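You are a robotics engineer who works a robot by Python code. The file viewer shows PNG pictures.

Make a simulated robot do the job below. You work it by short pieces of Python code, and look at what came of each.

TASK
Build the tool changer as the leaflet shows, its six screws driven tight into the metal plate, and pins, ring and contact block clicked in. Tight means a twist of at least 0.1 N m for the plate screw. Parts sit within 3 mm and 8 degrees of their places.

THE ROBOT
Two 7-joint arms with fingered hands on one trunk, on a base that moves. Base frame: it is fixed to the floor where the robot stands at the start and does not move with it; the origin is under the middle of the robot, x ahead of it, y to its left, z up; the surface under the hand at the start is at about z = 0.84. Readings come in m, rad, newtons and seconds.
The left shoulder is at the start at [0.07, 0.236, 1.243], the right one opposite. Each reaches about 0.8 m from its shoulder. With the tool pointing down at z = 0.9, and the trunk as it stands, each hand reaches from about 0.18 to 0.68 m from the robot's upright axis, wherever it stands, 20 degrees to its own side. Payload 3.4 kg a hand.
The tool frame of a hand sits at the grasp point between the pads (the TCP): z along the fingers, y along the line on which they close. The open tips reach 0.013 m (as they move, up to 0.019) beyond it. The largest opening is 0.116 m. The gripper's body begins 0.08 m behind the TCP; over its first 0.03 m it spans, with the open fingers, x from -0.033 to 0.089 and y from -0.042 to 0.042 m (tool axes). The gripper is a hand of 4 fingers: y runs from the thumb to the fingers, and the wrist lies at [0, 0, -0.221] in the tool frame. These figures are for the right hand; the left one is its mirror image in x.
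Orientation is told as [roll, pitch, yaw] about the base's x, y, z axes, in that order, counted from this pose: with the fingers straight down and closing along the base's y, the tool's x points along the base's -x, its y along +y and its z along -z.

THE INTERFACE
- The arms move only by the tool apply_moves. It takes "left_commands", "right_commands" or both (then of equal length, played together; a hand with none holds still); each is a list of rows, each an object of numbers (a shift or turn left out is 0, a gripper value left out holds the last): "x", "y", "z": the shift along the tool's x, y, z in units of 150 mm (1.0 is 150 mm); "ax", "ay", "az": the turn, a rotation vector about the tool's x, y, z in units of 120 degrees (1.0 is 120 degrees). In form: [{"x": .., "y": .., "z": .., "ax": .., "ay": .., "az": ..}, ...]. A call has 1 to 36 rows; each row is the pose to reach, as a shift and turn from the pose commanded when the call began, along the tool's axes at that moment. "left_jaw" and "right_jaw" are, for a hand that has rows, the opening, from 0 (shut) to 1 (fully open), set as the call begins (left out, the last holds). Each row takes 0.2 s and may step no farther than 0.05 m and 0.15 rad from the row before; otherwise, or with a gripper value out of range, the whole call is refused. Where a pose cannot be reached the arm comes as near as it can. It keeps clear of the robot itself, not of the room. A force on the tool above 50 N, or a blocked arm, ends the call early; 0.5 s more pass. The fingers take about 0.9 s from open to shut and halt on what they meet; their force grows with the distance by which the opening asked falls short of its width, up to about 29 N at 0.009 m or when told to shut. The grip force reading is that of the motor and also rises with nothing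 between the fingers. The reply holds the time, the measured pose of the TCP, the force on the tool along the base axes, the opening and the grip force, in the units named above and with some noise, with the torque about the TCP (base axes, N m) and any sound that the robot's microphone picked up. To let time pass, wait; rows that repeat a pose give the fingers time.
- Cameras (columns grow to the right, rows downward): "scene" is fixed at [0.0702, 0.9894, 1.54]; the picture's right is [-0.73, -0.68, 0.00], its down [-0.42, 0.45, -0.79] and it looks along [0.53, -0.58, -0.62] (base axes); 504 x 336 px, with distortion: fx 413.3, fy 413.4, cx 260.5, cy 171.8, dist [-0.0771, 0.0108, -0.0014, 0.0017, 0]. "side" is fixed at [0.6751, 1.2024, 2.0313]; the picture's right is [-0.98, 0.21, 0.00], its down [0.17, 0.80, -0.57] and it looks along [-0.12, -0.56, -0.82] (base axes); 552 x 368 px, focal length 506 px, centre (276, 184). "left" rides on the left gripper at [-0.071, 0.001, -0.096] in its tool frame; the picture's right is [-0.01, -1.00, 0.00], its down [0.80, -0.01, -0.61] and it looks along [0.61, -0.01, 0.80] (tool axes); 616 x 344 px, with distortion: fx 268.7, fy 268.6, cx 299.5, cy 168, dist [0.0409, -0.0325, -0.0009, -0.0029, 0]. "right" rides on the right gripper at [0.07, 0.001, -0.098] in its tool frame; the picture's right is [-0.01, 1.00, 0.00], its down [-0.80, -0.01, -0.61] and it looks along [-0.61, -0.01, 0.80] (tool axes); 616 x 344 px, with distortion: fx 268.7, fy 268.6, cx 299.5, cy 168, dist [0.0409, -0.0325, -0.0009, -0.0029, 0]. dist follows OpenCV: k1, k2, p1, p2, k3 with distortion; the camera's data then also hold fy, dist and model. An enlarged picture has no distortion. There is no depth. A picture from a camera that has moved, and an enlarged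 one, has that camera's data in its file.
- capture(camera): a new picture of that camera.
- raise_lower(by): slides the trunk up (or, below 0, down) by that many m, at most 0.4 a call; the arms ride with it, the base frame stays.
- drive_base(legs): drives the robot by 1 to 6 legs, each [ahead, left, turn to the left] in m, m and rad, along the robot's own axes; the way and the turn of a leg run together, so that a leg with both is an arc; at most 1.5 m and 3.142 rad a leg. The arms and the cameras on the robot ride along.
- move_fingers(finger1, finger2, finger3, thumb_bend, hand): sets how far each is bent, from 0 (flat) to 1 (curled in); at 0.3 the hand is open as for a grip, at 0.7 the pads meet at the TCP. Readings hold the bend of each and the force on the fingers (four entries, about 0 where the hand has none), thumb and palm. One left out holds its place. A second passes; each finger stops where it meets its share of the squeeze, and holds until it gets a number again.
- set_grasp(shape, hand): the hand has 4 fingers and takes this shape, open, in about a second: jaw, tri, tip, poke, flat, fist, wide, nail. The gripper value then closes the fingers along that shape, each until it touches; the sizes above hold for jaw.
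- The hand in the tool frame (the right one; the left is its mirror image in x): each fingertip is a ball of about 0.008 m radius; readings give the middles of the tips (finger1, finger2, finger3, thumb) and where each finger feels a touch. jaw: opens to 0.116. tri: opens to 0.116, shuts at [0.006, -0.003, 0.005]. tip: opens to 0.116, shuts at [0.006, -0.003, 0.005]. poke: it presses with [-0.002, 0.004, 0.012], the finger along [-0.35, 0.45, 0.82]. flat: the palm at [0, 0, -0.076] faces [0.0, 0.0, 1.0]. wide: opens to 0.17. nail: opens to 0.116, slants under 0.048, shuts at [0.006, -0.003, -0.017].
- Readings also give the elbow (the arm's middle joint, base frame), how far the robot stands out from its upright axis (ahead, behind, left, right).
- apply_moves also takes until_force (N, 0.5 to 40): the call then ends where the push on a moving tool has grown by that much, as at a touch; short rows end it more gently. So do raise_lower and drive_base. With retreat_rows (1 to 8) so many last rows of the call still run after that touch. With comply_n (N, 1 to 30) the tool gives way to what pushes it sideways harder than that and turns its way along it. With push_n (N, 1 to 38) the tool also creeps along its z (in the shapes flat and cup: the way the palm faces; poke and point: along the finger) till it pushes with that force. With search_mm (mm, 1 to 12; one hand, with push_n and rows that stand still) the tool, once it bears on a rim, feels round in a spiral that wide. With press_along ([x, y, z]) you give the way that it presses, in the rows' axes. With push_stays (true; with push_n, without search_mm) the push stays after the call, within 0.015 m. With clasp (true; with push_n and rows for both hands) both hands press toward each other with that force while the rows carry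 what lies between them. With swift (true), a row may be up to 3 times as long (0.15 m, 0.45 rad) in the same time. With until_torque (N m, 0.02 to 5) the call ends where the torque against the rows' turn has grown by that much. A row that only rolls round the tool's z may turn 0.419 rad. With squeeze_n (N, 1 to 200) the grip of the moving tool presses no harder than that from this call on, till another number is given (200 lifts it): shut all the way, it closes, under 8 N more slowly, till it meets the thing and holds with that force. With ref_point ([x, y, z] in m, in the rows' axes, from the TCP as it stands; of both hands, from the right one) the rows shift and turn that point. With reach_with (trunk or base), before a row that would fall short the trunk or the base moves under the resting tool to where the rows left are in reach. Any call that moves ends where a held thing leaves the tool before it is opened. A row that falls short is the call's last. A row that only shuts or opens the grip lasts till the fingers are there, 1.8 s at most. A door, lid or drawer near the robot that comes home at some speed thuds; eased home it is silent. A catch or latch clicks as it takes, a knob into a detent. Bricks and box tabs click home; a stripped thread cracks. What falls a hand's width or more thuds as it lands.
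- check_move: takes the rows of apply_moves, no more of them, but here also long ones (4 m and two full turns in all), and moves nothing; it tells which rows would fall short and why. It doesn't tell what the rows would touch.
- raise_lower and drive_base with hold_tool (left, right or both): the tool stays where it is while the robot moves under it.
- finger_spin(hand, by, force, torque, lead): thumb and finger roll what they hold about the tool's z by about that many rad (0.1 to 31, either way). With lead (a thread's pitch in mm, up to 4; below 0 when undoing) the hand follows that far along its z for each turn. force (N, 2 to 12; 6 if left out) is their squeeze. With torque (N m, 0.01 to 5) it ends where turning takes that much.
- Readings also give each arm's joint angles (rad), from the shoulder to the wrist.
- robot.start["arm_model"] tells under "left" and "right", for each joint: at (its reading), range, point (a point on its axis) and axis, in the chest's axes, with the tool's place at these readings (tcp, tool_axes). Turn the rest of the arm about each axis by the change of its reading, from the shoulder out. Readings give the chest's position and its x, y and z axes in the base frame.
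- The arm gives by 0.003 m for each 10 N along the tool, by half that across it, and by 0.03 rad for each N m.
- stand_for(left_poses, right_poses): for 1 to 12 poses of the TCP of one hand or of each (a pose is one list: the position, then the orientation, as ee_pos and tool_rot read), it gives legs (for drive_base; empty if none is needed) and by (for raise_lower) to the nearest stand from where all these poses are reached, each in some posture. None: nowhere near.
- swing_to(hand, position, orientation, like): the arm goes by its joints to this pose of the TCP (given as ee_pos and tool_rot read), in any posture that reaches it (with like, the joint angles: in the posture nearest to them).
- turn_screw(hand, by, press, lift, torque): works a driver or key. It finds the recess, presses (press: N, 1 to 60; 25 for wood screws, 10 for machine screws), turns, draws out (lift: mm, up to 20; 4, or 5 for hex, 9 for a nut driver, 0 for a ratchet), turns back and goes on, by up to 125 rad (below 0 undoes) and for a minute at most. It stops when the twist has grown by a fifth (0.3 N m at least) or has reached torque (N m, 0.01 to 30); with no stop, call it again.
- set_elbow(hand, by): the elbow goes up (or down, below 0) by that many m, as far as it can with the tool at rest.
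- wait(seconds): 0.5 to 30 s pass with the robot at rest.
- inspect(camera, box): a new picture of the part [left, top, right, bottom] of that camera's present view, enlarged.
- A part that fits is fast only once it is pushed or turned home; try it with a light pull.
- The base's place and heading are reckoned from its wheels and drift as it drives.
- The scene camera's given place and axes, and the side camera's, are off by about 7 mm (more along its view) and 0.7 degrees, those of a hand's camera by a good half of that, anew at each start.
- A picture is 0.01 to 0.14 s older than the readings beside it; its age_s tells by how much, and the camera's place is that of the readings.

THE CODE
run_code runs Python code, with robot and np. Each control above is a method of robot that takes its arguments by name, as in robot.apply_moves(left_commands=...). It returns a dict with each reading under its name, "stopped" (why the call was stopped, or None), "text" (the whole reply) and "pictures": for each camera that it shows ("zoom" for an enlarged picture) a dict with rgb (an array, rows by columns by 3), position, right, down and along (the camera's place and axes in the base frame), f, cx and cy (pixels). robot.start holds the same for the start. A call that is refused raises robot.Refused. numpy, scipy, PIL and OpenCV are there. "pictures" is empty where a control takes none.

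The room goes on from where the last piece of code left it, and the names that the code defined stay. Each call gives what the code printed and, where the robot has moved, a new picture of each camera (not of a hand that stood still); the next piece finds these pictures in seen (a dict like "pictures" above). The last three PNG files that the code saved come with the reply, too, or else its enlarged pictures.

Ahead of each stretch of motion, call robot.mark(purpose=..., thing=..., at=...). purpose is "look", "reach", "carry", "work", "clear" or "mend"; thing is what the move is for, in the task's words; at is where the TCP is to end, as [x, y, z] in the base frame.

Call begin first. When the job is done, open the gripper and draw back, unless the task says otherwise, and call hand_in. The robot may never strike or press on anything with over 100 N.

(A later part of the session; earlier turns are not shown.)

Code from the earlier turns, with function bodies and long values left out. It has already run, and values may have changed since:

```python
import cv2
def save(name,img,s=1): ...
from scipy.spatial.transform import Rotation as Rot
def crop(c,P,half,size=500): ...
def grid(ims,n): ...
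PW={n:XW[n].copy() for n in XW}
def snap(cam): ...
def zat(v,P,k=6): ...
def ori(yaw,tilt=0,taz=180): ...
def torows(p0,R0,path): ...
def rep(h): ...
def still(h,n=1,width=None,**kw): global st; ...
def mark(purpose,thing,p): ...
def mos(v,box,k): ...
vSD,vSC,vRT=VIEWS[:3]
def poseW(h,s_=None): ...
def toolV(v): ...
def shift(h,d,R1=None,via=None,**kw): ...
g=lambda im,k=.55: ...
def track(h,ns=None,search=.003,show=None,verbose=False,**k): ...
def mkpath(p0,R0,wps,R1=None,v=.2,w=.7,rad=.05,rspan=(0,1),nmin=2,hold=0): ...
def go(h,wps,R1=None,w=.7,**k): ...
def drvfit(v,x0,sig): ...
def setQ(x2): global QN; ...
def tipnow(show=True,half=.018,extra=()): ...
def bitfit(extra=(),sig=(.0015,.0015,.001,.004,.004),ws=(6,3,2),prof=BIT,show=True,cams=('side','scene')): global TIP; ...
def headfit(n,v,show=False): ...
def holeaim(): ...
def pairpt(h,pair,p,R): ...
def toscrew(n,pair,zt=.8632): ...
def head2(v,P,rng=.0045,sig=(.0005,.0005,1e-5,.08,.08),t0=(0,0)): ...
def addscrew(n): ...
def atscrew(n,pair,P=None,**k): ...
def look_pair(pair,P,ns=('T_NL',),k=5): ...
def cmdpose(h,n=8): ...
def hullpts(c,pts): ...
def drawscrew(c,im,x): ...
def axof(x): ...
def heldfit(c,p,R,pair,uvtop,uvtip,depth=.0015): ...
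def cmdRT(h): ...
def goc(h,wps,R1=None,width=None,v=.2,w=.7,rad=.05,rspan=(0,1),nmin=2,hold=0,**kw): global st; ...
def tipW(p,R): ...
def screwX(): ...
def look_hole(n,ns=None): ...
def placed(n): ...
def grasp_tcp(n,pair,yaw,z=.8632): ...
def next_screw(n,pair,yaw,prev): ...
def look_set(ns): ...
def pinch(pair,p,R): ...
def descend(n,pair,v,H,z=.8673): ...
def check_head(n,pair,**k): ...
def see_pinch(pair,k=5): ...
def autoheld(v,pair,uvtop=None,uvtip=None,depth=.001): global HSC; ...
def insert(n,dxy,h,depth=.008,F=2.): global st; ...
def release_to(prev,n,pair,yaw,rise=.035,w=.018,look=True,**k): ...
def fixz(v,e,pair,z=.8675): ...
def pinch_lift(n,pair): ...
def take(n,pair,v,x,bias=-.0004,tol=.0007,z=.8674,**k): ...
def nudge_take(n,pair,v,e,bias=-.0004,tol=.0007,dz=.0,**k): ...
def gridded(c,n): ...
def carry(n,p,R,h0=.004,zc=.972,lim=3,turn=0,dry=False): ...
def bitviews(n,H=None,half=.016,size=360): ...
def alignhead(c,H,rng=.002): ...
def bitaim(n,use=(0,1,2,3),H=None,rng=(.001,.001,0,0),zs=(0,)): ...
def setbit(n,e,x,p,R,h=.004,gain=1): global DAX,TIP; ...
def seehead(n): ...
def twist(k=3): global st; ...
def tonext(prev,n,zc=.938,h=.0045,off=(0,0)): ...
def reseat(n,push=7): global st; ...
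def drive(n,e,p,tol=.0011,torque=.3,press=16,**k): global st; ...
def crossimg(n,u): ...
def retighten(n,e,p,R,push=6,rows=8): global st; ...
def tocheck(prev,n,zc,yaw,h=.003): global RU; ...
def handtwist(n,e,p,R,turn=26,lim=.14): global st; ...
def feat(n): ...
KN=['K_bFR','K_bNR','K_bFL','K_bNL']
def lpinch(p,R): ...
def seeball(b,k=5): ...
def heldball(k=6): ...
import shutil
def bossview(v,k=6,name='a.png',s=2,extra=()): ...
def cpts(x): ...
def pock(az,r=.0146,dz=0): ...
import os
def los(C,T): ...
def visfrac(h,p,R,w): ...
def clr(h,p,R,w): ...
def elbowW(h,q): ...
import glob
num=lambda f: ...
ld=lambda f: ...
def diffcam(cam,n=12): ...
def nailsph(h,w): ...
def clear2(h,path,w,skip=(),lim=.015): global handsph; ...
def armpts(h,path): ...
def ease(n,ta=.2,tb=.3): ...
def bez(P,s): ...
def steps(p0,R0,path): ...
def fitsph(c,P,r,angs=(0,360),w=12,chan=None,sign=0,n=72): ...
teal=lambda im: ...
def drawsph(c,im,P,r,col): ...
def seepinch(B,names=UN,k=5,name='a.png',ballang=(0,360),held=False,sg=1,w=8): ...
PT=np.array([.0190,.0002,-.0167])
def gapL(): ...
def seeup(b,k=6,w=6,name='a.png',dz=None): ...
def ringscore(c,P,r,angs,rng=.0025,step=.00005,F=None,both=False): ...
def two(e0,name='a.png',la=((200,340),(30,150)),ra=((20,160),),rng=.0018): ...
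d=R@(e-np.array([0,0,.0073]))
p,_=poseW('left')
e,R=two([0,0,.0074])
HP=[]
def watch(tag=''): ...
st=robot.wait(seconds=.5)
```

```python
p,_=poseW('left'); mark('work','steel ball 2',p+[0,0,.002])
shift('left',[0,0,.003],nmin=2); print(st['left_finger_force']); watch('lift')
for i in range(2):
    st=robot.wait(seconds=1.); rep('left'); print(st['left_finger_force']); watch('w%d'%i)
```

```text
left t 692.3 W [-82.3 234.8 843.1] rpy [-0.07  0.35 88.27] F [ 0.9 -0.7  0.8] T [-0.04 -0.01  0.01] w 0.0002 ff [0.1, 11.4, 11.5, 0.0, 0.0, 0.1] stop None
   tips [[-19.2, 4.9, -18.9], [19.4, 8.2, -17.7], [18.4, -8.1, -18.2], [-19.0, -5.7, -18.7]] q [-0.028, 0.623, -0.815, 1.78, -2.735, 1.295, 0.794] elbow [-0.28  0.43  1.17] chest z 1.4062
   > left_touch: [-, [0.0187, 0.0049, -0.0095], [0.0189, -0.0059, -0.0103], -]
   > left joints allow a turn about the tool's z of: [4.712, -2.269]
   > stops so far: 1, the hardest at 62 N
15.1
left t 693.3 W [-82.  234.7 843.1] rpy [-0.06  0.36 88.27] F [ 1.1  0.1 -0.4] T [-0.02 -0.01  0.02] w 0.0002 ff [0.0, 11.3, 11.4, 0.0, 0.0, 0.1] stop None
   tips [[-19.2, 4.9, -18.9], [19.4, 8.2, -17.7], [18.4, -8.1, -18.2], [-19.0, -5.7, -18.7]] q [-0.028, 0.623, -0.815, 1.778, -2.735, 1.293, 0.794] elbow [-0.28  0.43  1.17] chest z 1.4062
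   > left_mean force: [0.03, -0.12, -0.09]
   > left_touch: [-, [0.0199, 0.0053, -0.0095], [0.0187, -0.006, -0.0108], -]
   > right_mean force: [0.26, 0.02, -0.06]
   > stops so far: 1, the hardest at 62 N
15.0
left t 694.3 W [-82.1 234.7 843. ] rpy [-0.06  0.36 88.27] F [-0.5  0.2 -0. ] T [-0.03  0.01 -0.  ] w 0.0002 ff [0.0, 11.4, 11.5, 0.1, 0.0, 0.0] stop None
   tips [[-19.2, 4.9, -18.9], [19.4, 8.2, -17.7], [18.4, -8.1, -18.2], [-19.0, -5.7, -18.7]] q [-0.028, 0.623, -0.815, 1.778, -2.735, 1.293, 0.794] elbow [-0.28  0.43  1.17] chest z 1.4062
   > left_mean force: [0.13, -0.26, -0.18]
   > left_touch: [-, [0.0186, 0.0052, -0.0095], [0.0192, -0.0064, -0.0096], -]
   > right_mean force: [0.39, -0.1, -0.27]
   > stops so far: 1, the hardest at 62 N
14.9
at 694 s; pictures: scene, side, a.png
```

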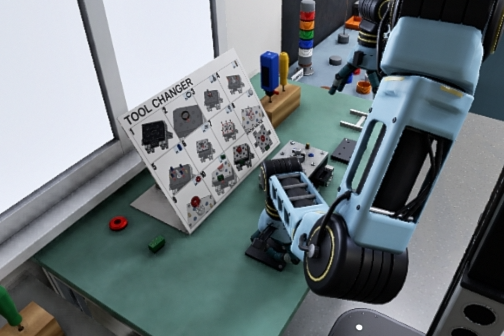

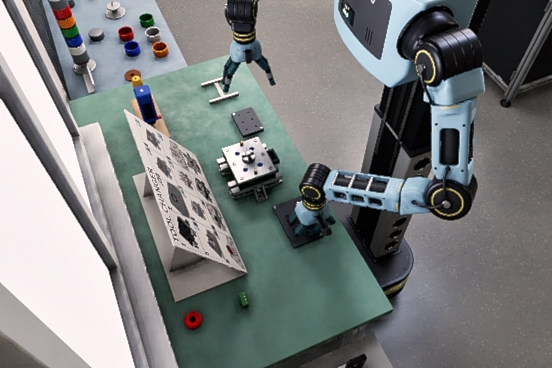

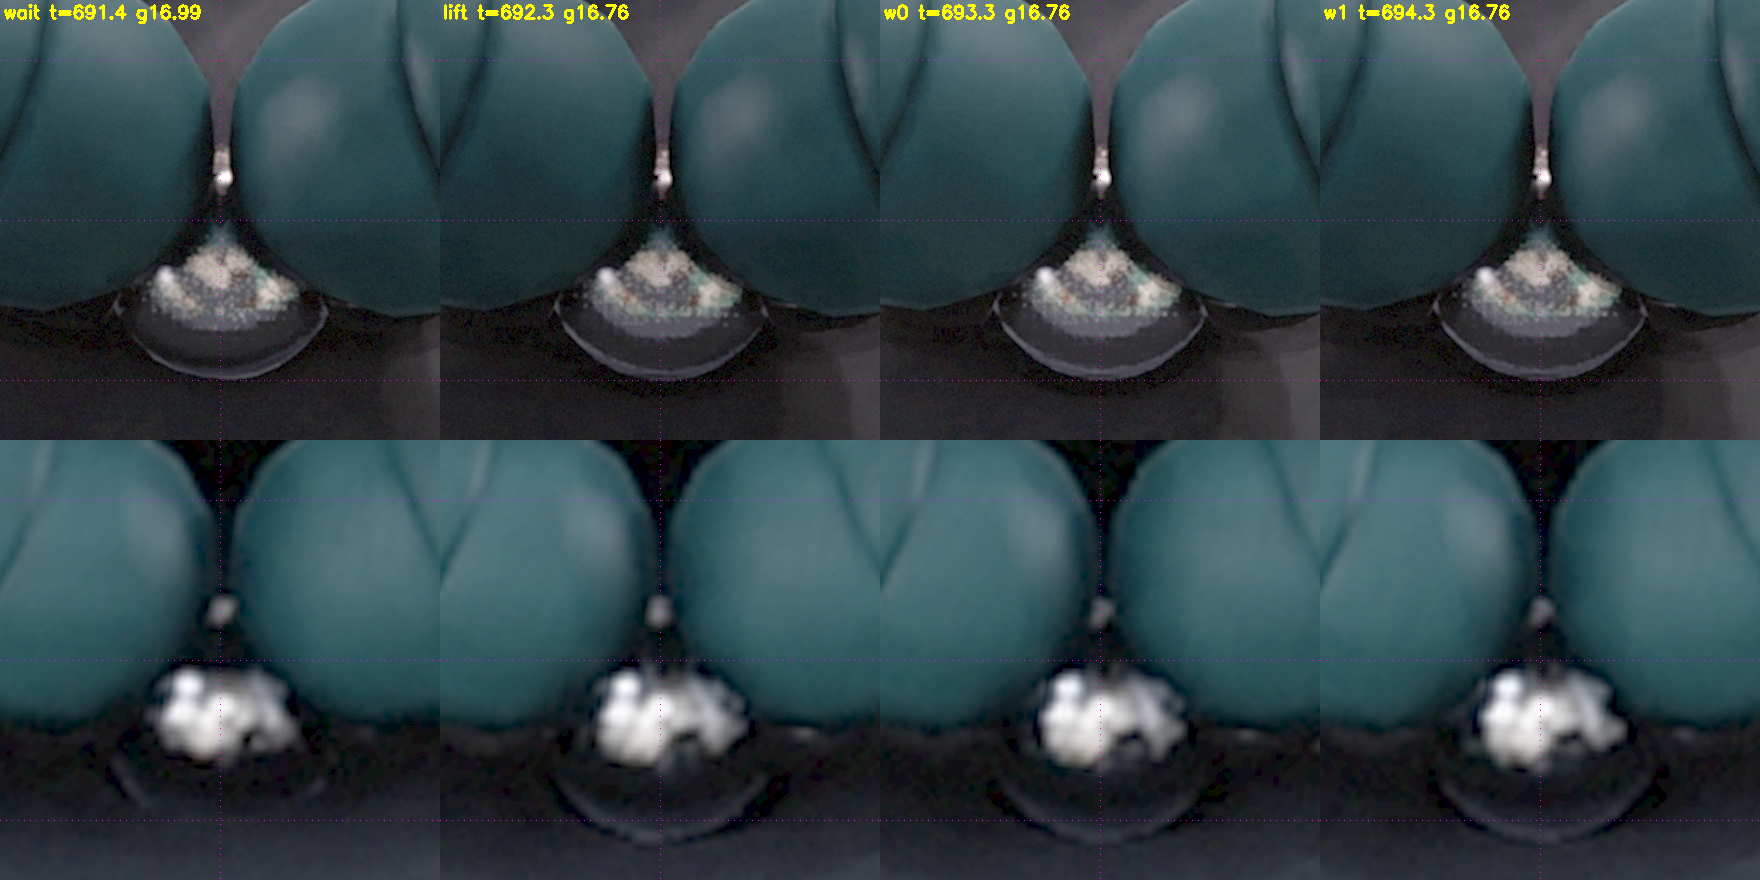

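```python
p,_=poseW('left'); mark('carry','steel ball 2',p+[0,0,.025])
shift('left',[0,0,.025],v=.06); print(st['left_finger_force']); watch('up')
```

```text
left t 695.6 W [-80.1 235.4 867.6] rpy [-0.21  0.34 88.13] F [ 0.6 -0.   0.7] T [-0.01  0.01  0.03] w 0.0002 ff [0.0, 11.0, 11.1, 0.1, 0.1, 0.0] stop None
   tips [[-19.2, 4.9, -18.9], [19.4, 8.2, -17.7], [18.4, -8.1, -18.2], [-19.0, -5.7, -18.7]] q [-0.031, 0.658, -0.798, 1.873, -2.714, 1.358, 0.813] elbow [-0.29  0.45  1.18] chest z 1.4062
   > left_touch: [-, [0.0192, 0.005, -0.0095], [0.0192, -0.0055, -0.0098], -]
   > left joints allow a turn about the tool's z of: [4.712, -2.269]
   > stops so far: 1, the hardest at 62 N
14.9
at 696 s; pictures: scene, left, side, a.png
```

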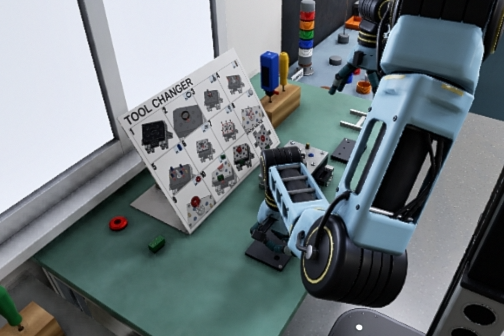

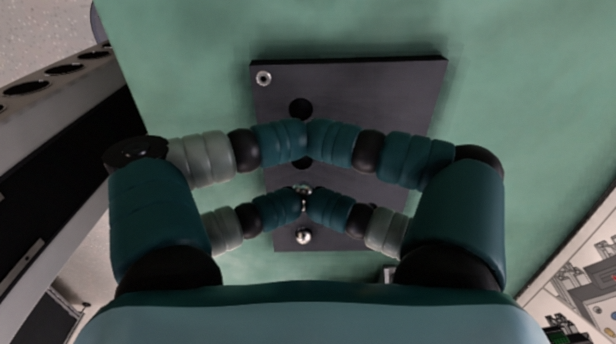

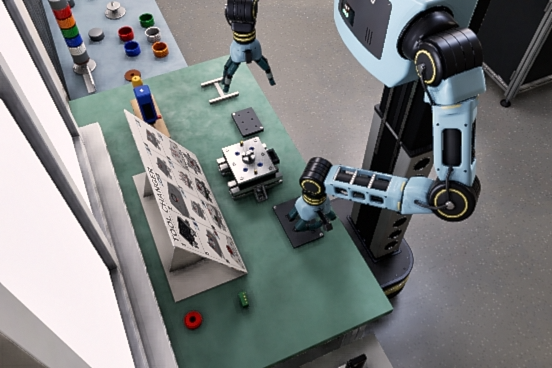

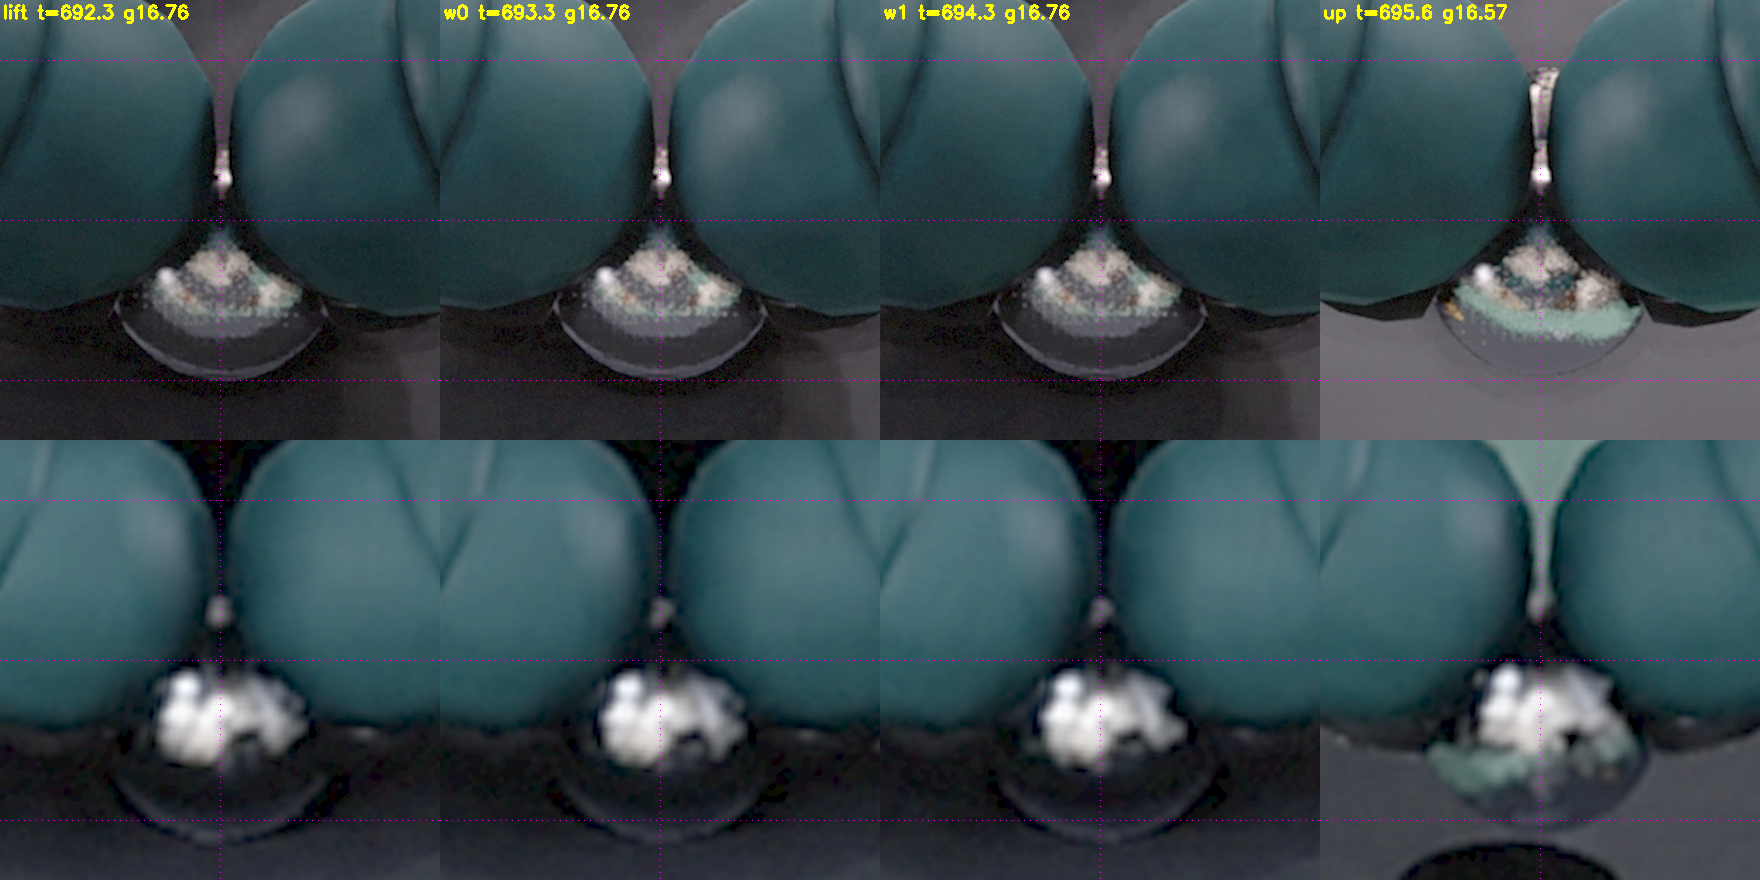

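```python
BT=np.array([.0192,.0002,-.0085])
R1=ori(89.5); tgt=pock(90,.0165,.024)-R1@BT; p0,R0=poseW('left')
wps=[[-.07,.21,.965],[-.01,.08,.965],tgt]
path=mkpath(p0,R0,wps,R1,v=.13,rad=.08); clear2('left',[(p0,R0)]+path,.002,lim=.03)
mark('carry','steel ball 2',tgt)
go('left',wps,R1,v=.13,rad=.08); watch('hover'); shutil.copy('a.png','b.png')
v,p,R=track('left',KN,show='o.png'); B=p+R@BT; print(np.round((B-pock(90,.0152))*1000,1))
```

```text
clearance {'rod': (15.6, 1.0, -17), 'pinL': (27.8, 1.0, -17), 'utray': (28.0, 0.0, -17), 'balls': (19.5, 0.0, -17), 'boss': (25.0, 1.0, -17)}
left t 699.2 W [ -0.3  35.4 950.1] rpy [ 0.03  0.09 89.3 ] F [ 0.2 -0.6 -0.4] T [-0.    0.    0.04] w 0.0002 ff [0.0, 0.0, 0.1, 0.1, 0.0, 0.0] stop None
   tips [[-19.2, 4.9, -18.9], [19.6, 5.0, -18.4], [18.9, -6.2, -18.9], [-19.0, -5.7, -18.7]] q [0.604, 0.152, -1.211, 1.508, -2.529, 1.602, 1.157] elbow [-0.13  0.31  1.19] chest z 1.4063
   > left joints allow a turn about the tool's z of: [4.538, -2.094]
   > stops so far: 1, the hardest at 62 N
  seen left 0 [ -0.27  35.39 950.15] [ 0.03  0.09 89.3 ] d [0. 0. 0. 0. 0. 0.]
[-1.7  1.2 22.7]
at 699 s; pictures: scene, left, side, a.png, b.png, o.png
```

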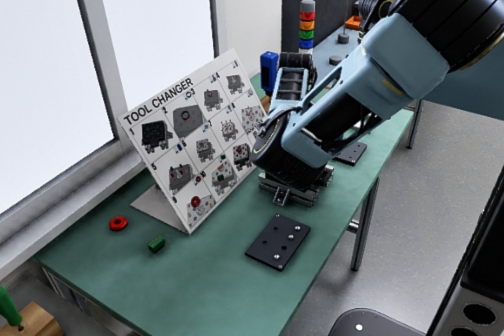

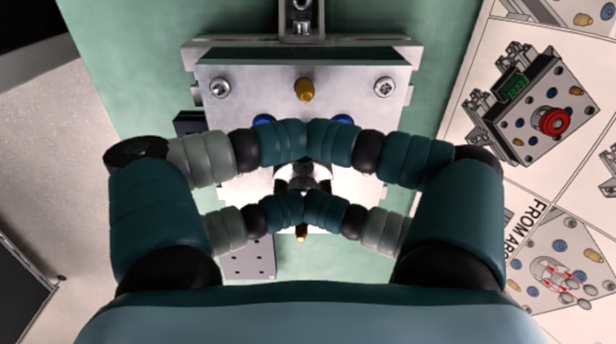

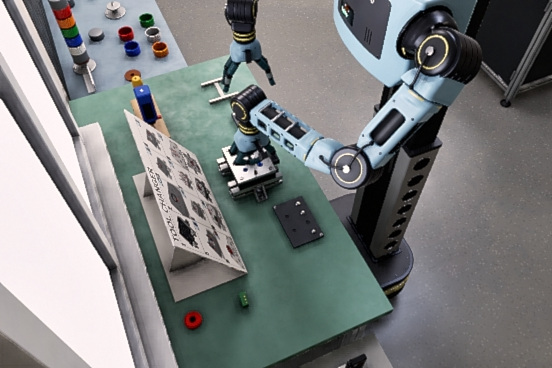

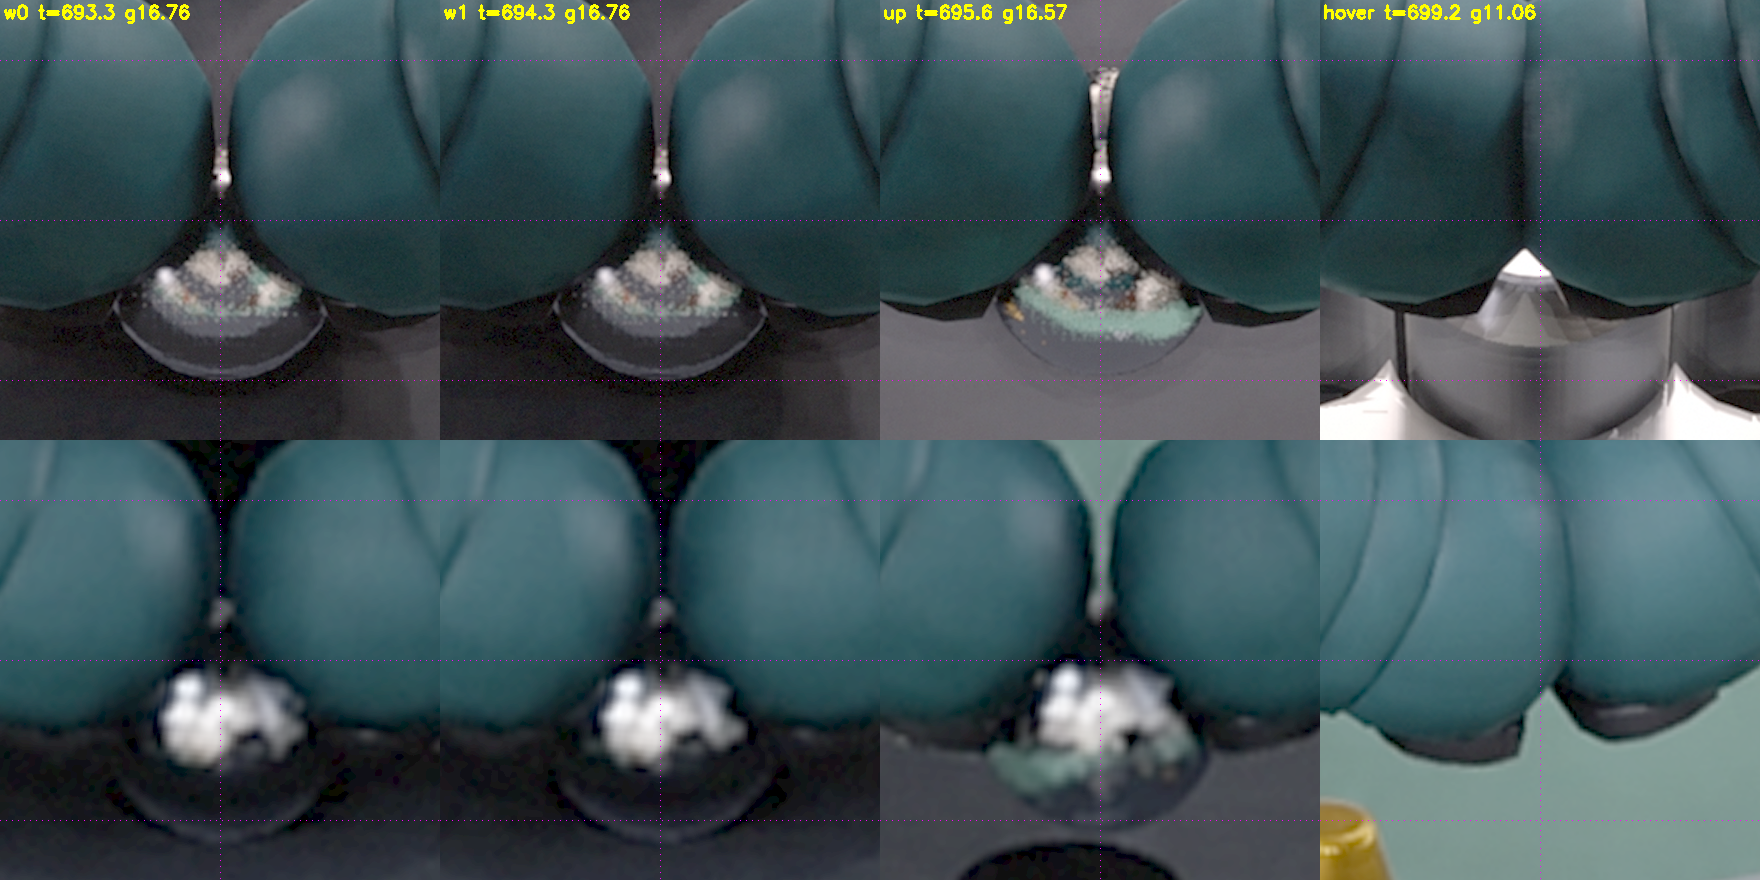

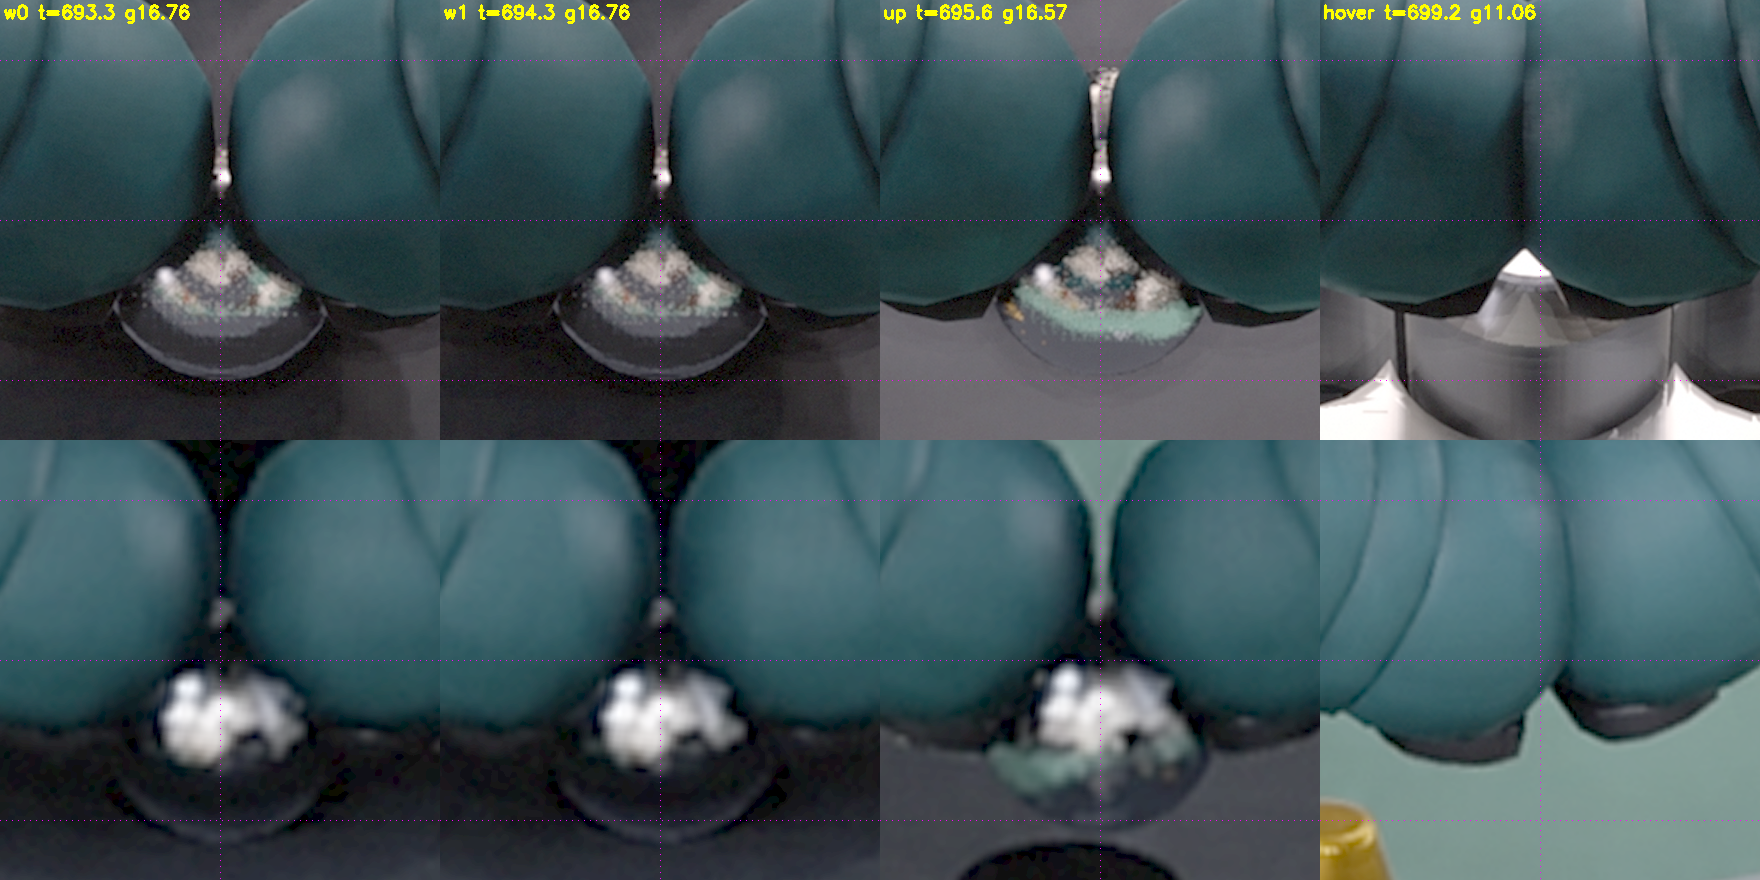

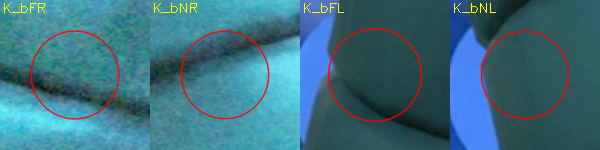

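```python
print(st['text'])
m=mos(vSD,[0,0,552,368],3); save('a.png',g(m['rgb'],.8))
m=mos(vSC,[0,0,504,336],3); save('b.png',g(m['rgb'],.8))
vr=snap('right'); m=mos(vr,[100,0,516,310],3); save('c.png',g(m['rgb'],.7))
```

```text
t: 699.2
left_ee_pos: [0.5611, 0.3731, 0.95]
left_tool_rot: [0.001, 0.001, 1.774]
left_force: [0.3, -0.5, -0.4]
left_wrist_torque: [0.0, 0.0, 0.04]
left_gripper_width: 0.0002
left_finger_force: 14.8
left_shape: nail
left_bend: [0.77, 0.77, 0.77, 0.54]
left_finger forces: [0.0, 0.0, 0.1, 0.1, 0.0, 0.0]
left_fingertips: [[-0.0192, 0.0049, -0.0189], [0.0196, 0.005, -0.0184], [0.0189, -0.0062, -0.0189], [-0.019, -0.0057, -0.0187]]
left_joint angles: [0.604, 0.152, -1.211, 1.508, -2.529, 1.602, 1.157]
left_elbow: [0.3711, 0.6128, 1.1869]
right_ee_pos: [0.5312, 0.1494, 1.0284]
right_tool_rot: [-0.003, -0.139, 1.572]
right_force: [0.1, 0.0, 0.9]
right_wrist_torque: [-0.01, -0.02, -0.07]
right_gripper_width: 0.1158
right_finger_force: 0.1
right_shape: jaw
right_bend: [0.3, 0.3, 0.3, 0.27]
right_finger forces: [0.0, 0.0, 0.1, 0.0, 0.0, 0.1]
right_fingertips: [[0.0187, 0.0657, 0.0047], [-0.0189, 0.0658, 0.0042], [-0.0189, -0.0661, 0.0041], [0.0189, -0.0661, 0.0045]]
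right_joint angles: [0.171, 1.3, -0.749, 2.367, 1.018, -1.265, -1.976]
right_elbow: [0.3907, -0.1435, 1.3179]
left joints allow a turn about the tool's z of: [4.538, -2.094]
trunk travel left (down, up): [-0.913, 0.027]
robot x, y, heading: [0.1932, 0.3187, 0.202]
stands out: [0.438, 0.263, 0.316, 0.567]
chest position: [0.1944, 0.3174, 1.4063]
chest axes: [[0.9795, 0.2017, -0.0019], [-0.2017, 0.9795, 0.0012], [0.0021, -0.0008, 1.0]]
stops so far: 1, the hardest at 62 N
at 699 s; pictures: a.png, b.png, c.png
```

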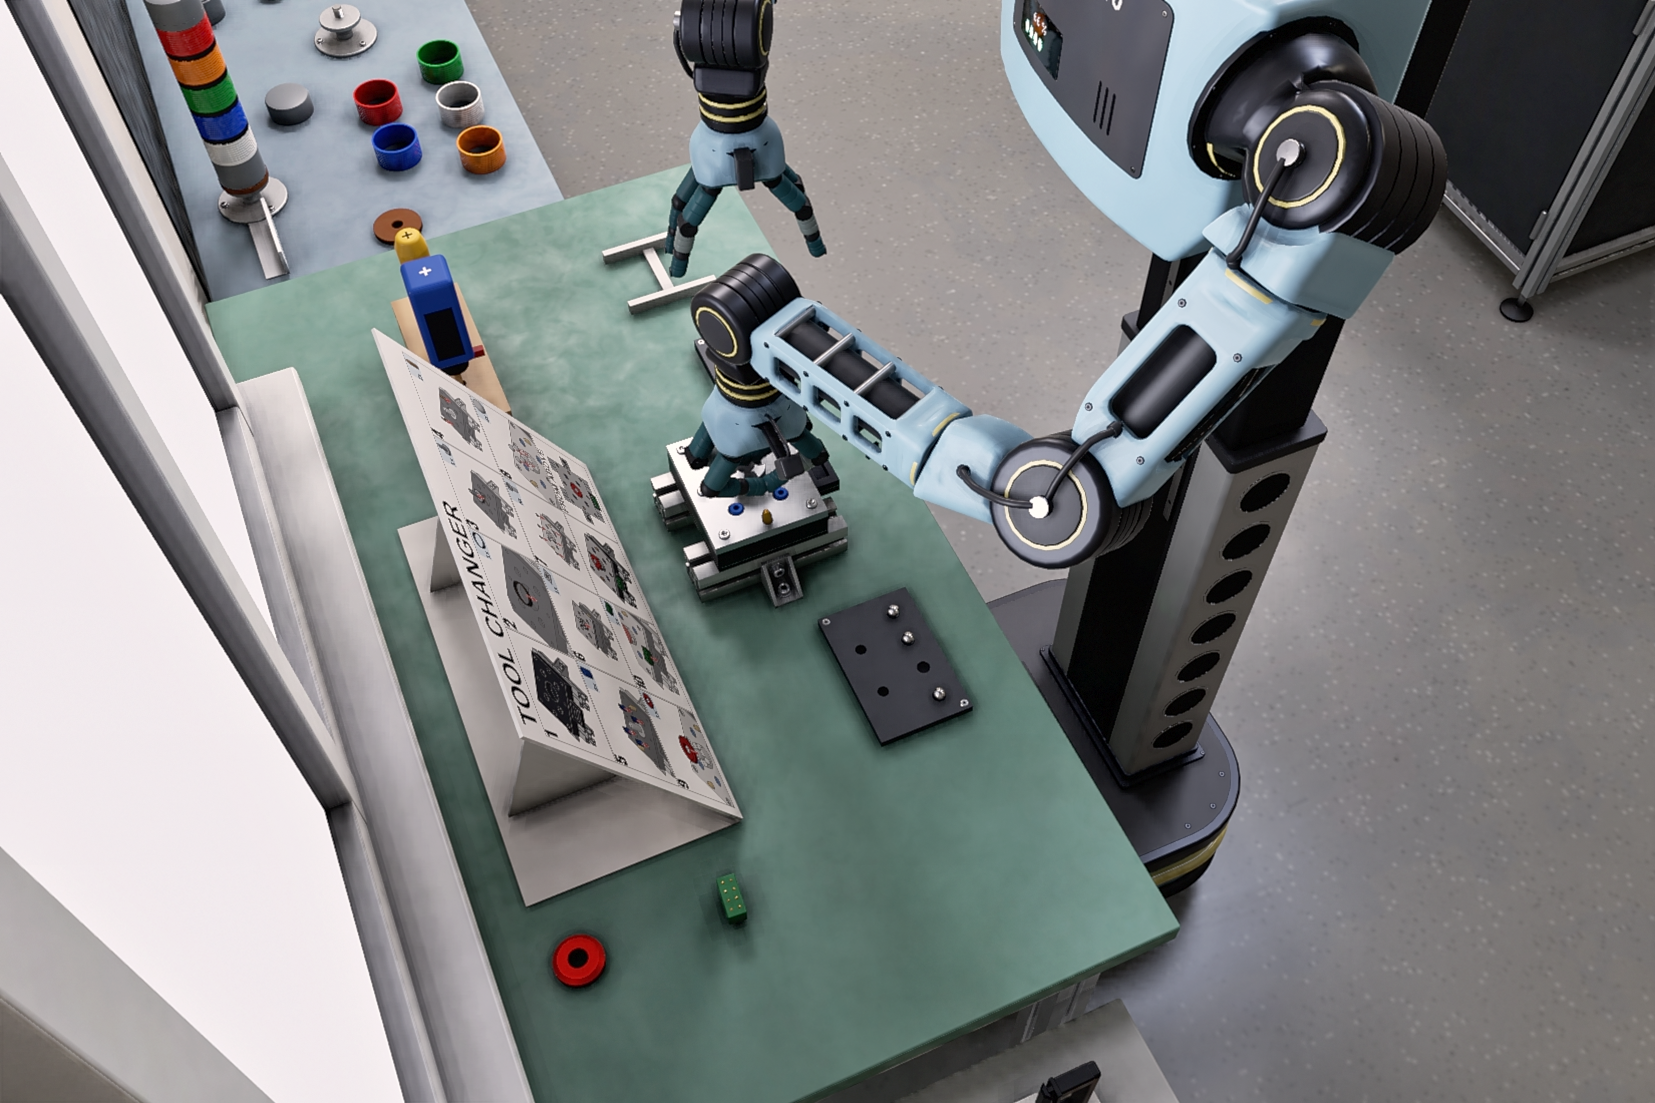

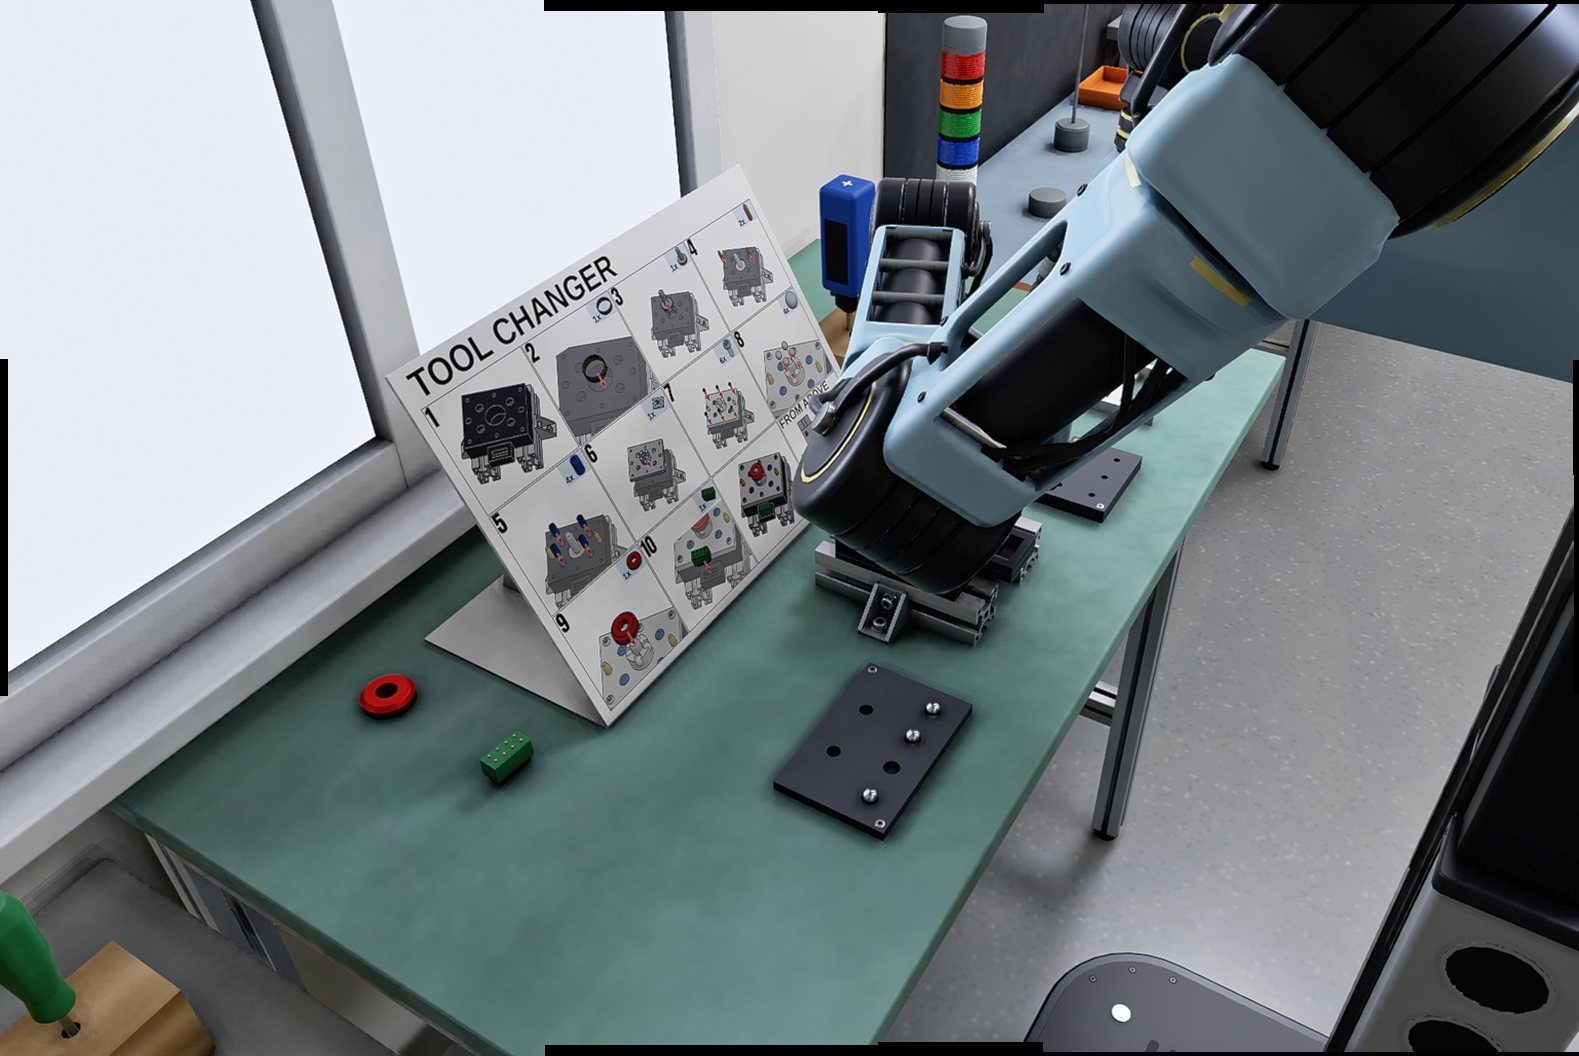

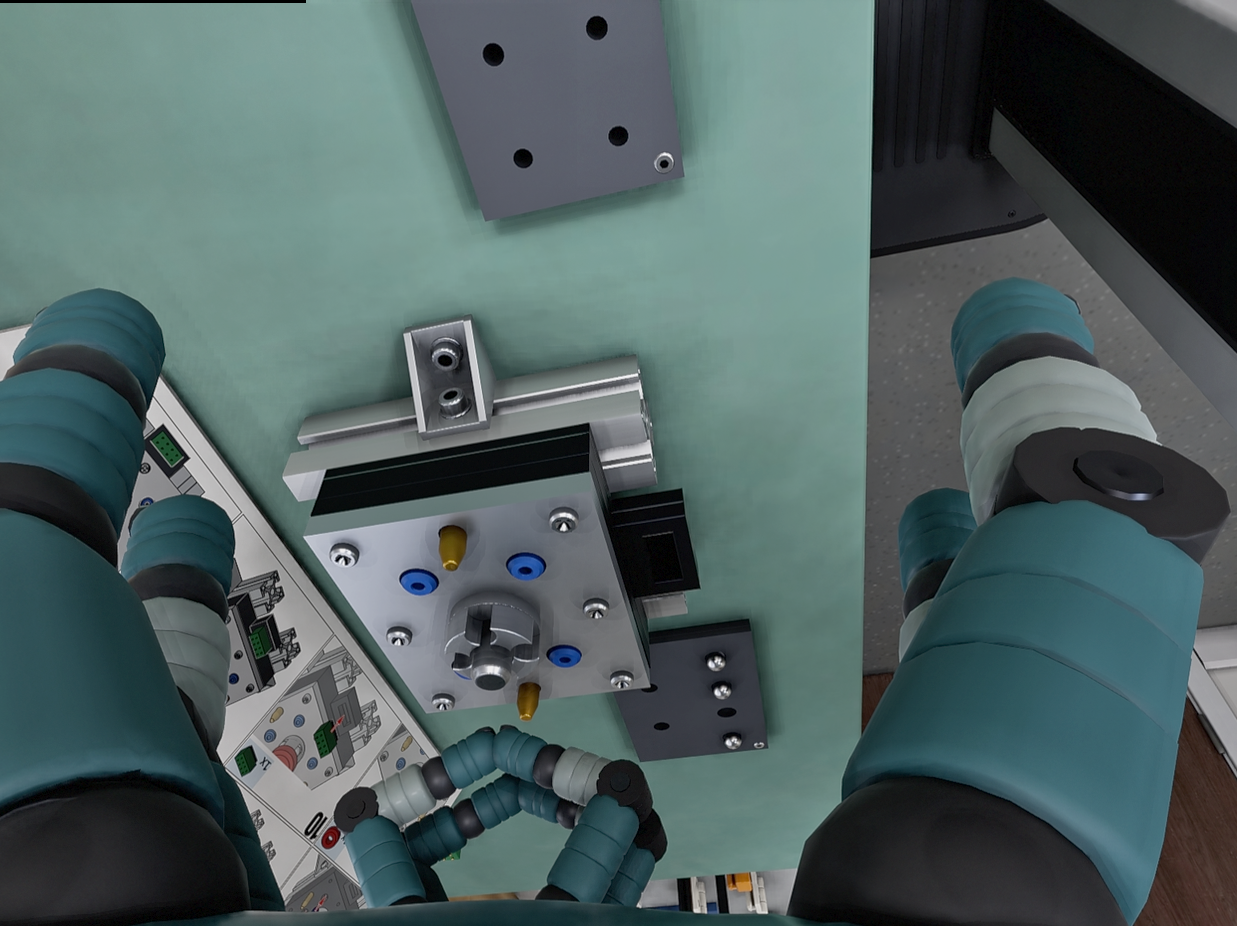

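```python
fa=sorted(glob.glob('pics/*.png'),key=num); nm=[os.path.basename(f) for f in fa]
# left zooms of watch(): a zoom that follows a left and a right capture
idx=[i for i in range(2,len(fa)) if 'zoom' in nm[i] and 'right' in nm[i-1] and 'left' in nm[i-2] and num(fa[i])>4700]
print([nm[i] for i in idx])
Z=[ld(fa[i]) for i in idx[-7:-1]]
ims=[np.clip(255*(z[60:270,200:420]/255)**.5,0,255).astype(np.uint8) for z in Z]
ims=[cv2.resize(a,None,fx=2.6,fy=2.6,interpolation=cv2.INTER_CUBIC) for a in ims]
for a in ims: a[::40,::4]=(255,0,255)
save('a.png',grid(ims,3))
```

```text
['4798_zoom.png', '4810_zoom.png', '4820_zoom.png', '4829_zoom.png', '4841_zoom.png', '4849_zoom.png', '4857_zoom.png', '4869_zoom.png', '4880_zoom.png']
at 699 s; pictures: a.png
```

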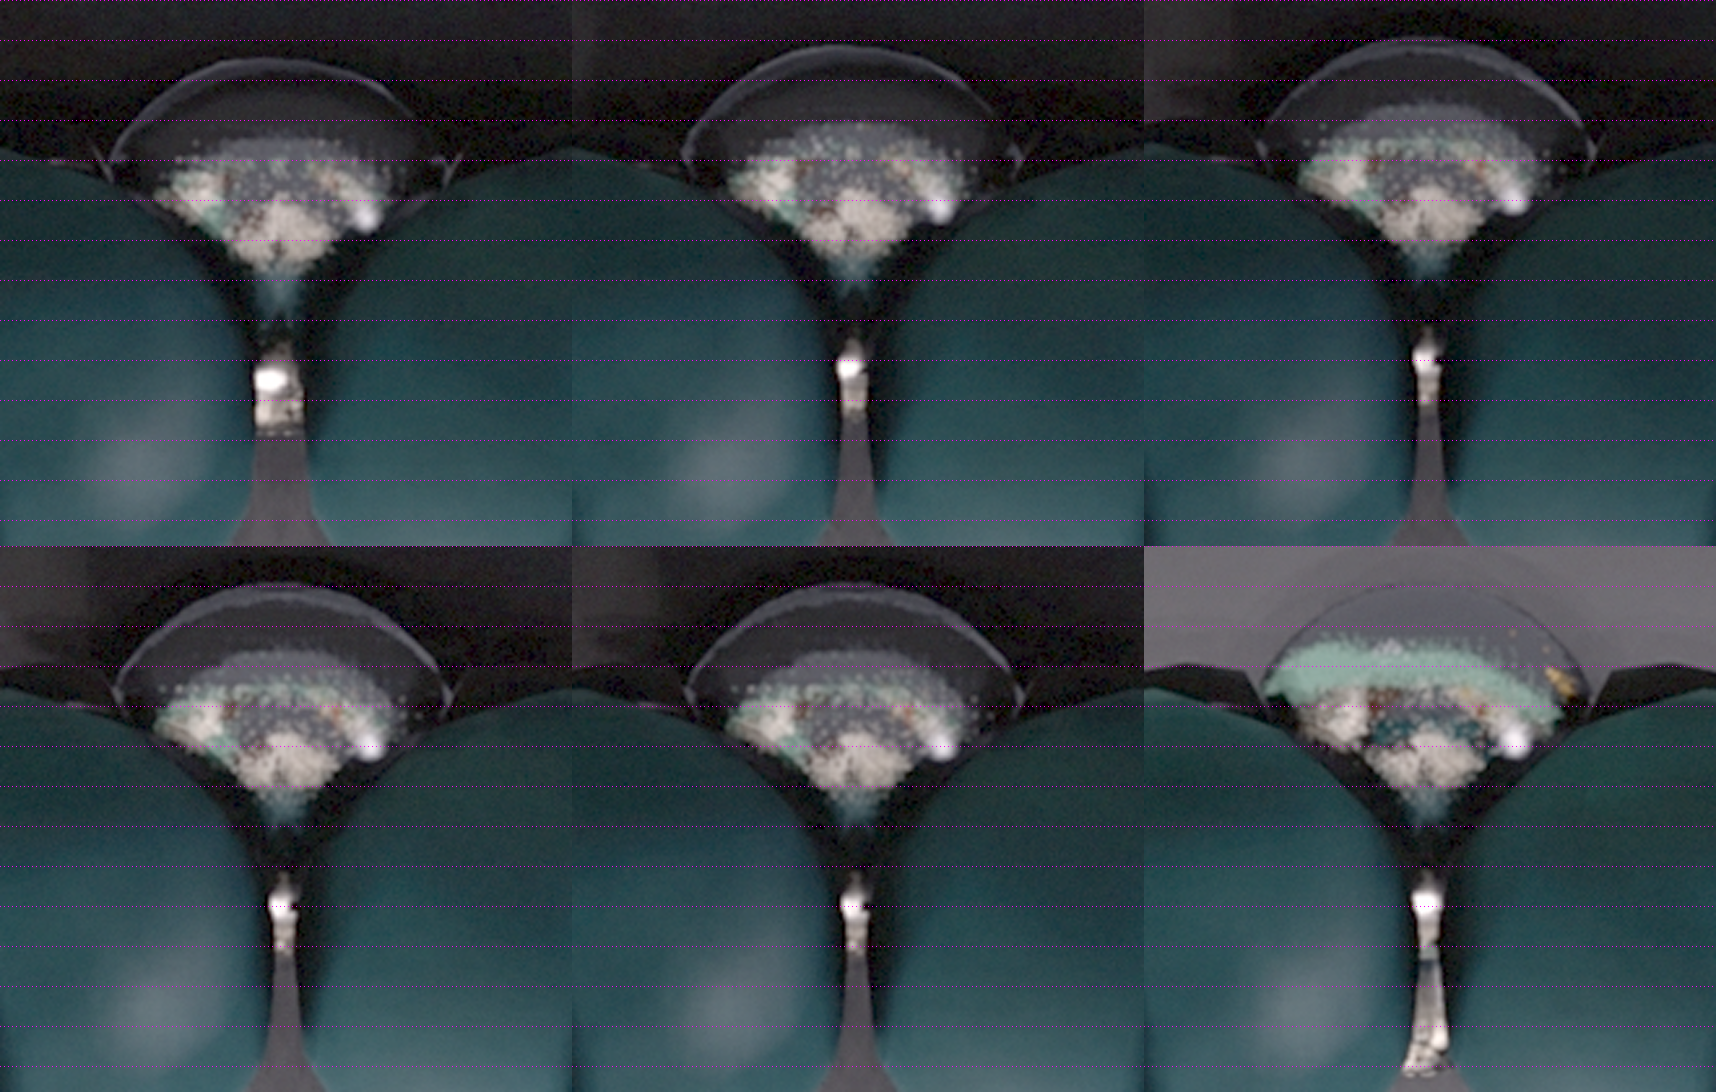

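```python
PW['ball3']=np.array([-.0822,.2481,.851]); AZ=115; PIT=69
p0,R0=poseW('left'); A0=p0+R0@PT; A1=PW['ball3']+[0,0,.020]; dR=R0@ori(89.3).T
n=28; pathL=[]
for s in ease(n,.12,.18):
    R=ori(89.3+(AZ-180-89.3)*np.clip((s-.03)/.92,0,1),PIT*np.clip((s-.2)/.8,0,1),AZ); R=Rot.from_rotvec(Rot.from_matrix(dR).as_rotvec()*(1-s)).as_matrix()@R
    pathL.append((bez([A0,[-.04,.17,1.0],[-.08,.25,.97],A1],s)-R@PT,R))
print(steps(p0,R0,pathL)); cl=clear2('left',[(p0,R0)]+pathL,.018,lim=.03)
rl=torows(p0,R0,pathL); t=robot.check_move(left_commands=rl)['text']; print(t)
if t.startswith('every') and steps(p0,R0,pathL)[1]<.149:
    mark('mend','steel ball 2',pathL[-1][0])
    st=robot.apply_moves(left_commands=rl,left_jaw=.016/.116); rep('left')
    v,p,R,e=seepinch(PW['ball3'],k=4)
```

```text
(np.float64(0.01765993647987522), 0.13829712299321587)
  clearance {'table': (22.0, 1.0, -17), 'rod': (16.9, 0.0, -17), 'pinL': (28.8, 0.0, -17), 'utray': (14.3, 1.0, -17), 'balls': (8.3, 1.0, -17), 'boss': (23.9, 0.0, -17)}
every row is in reach
left fingertips at the last pose, as now bent (base frame): [[0.446, 0.558, 0.909], [0.438, 0.569, 0.874], [0.429, 0.562, 0.874], [0.437, 0.551, 0.909]]
left t 705.9 W [-74.1 226.8 884.2] rpy [ -0.02 -68.52 -64.81] F [ 0.   0.5 -0.2] T [0.03 0.   0.01] w 0.0156 ff [0.0, 0.0, 0.1, 0.1, 0.0, 0.0] stop None
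   tips [[-19.0, 16.2, -16.8], [18.9, 16.0, -16.8], [19.0, -16.5, -17.0], [-18.5, -16.0, -16.6]] q [0.445, 0.991, -1.773, 1.414, -2.531, -0.731, -1.557] elbow [-0.23  0.51  1.25] chest z 1.4054
   > left joints allow a turn about the tool's z of: [1.571, -4.712]
   > stops so far: 1, the hardest at 62 N
  seen left 3 [-73.03 226.88 884.09] [  0.01 -68.53 -64.91] d [ 1.   0.3 -0.1  0.  -0.2 -0.9]
  pads tool [ 18.96   0.44 -16.55] z 872.5 gap 31.55 ball r 6.30 inl 0.67 ball-pads W [ -0.23   1.29 -21.51] fwd -1.26 y 0.34 ball-PW [-0.14  0.48  0.  ]
at 706 s; pictures: scene, left, side, a.png
```

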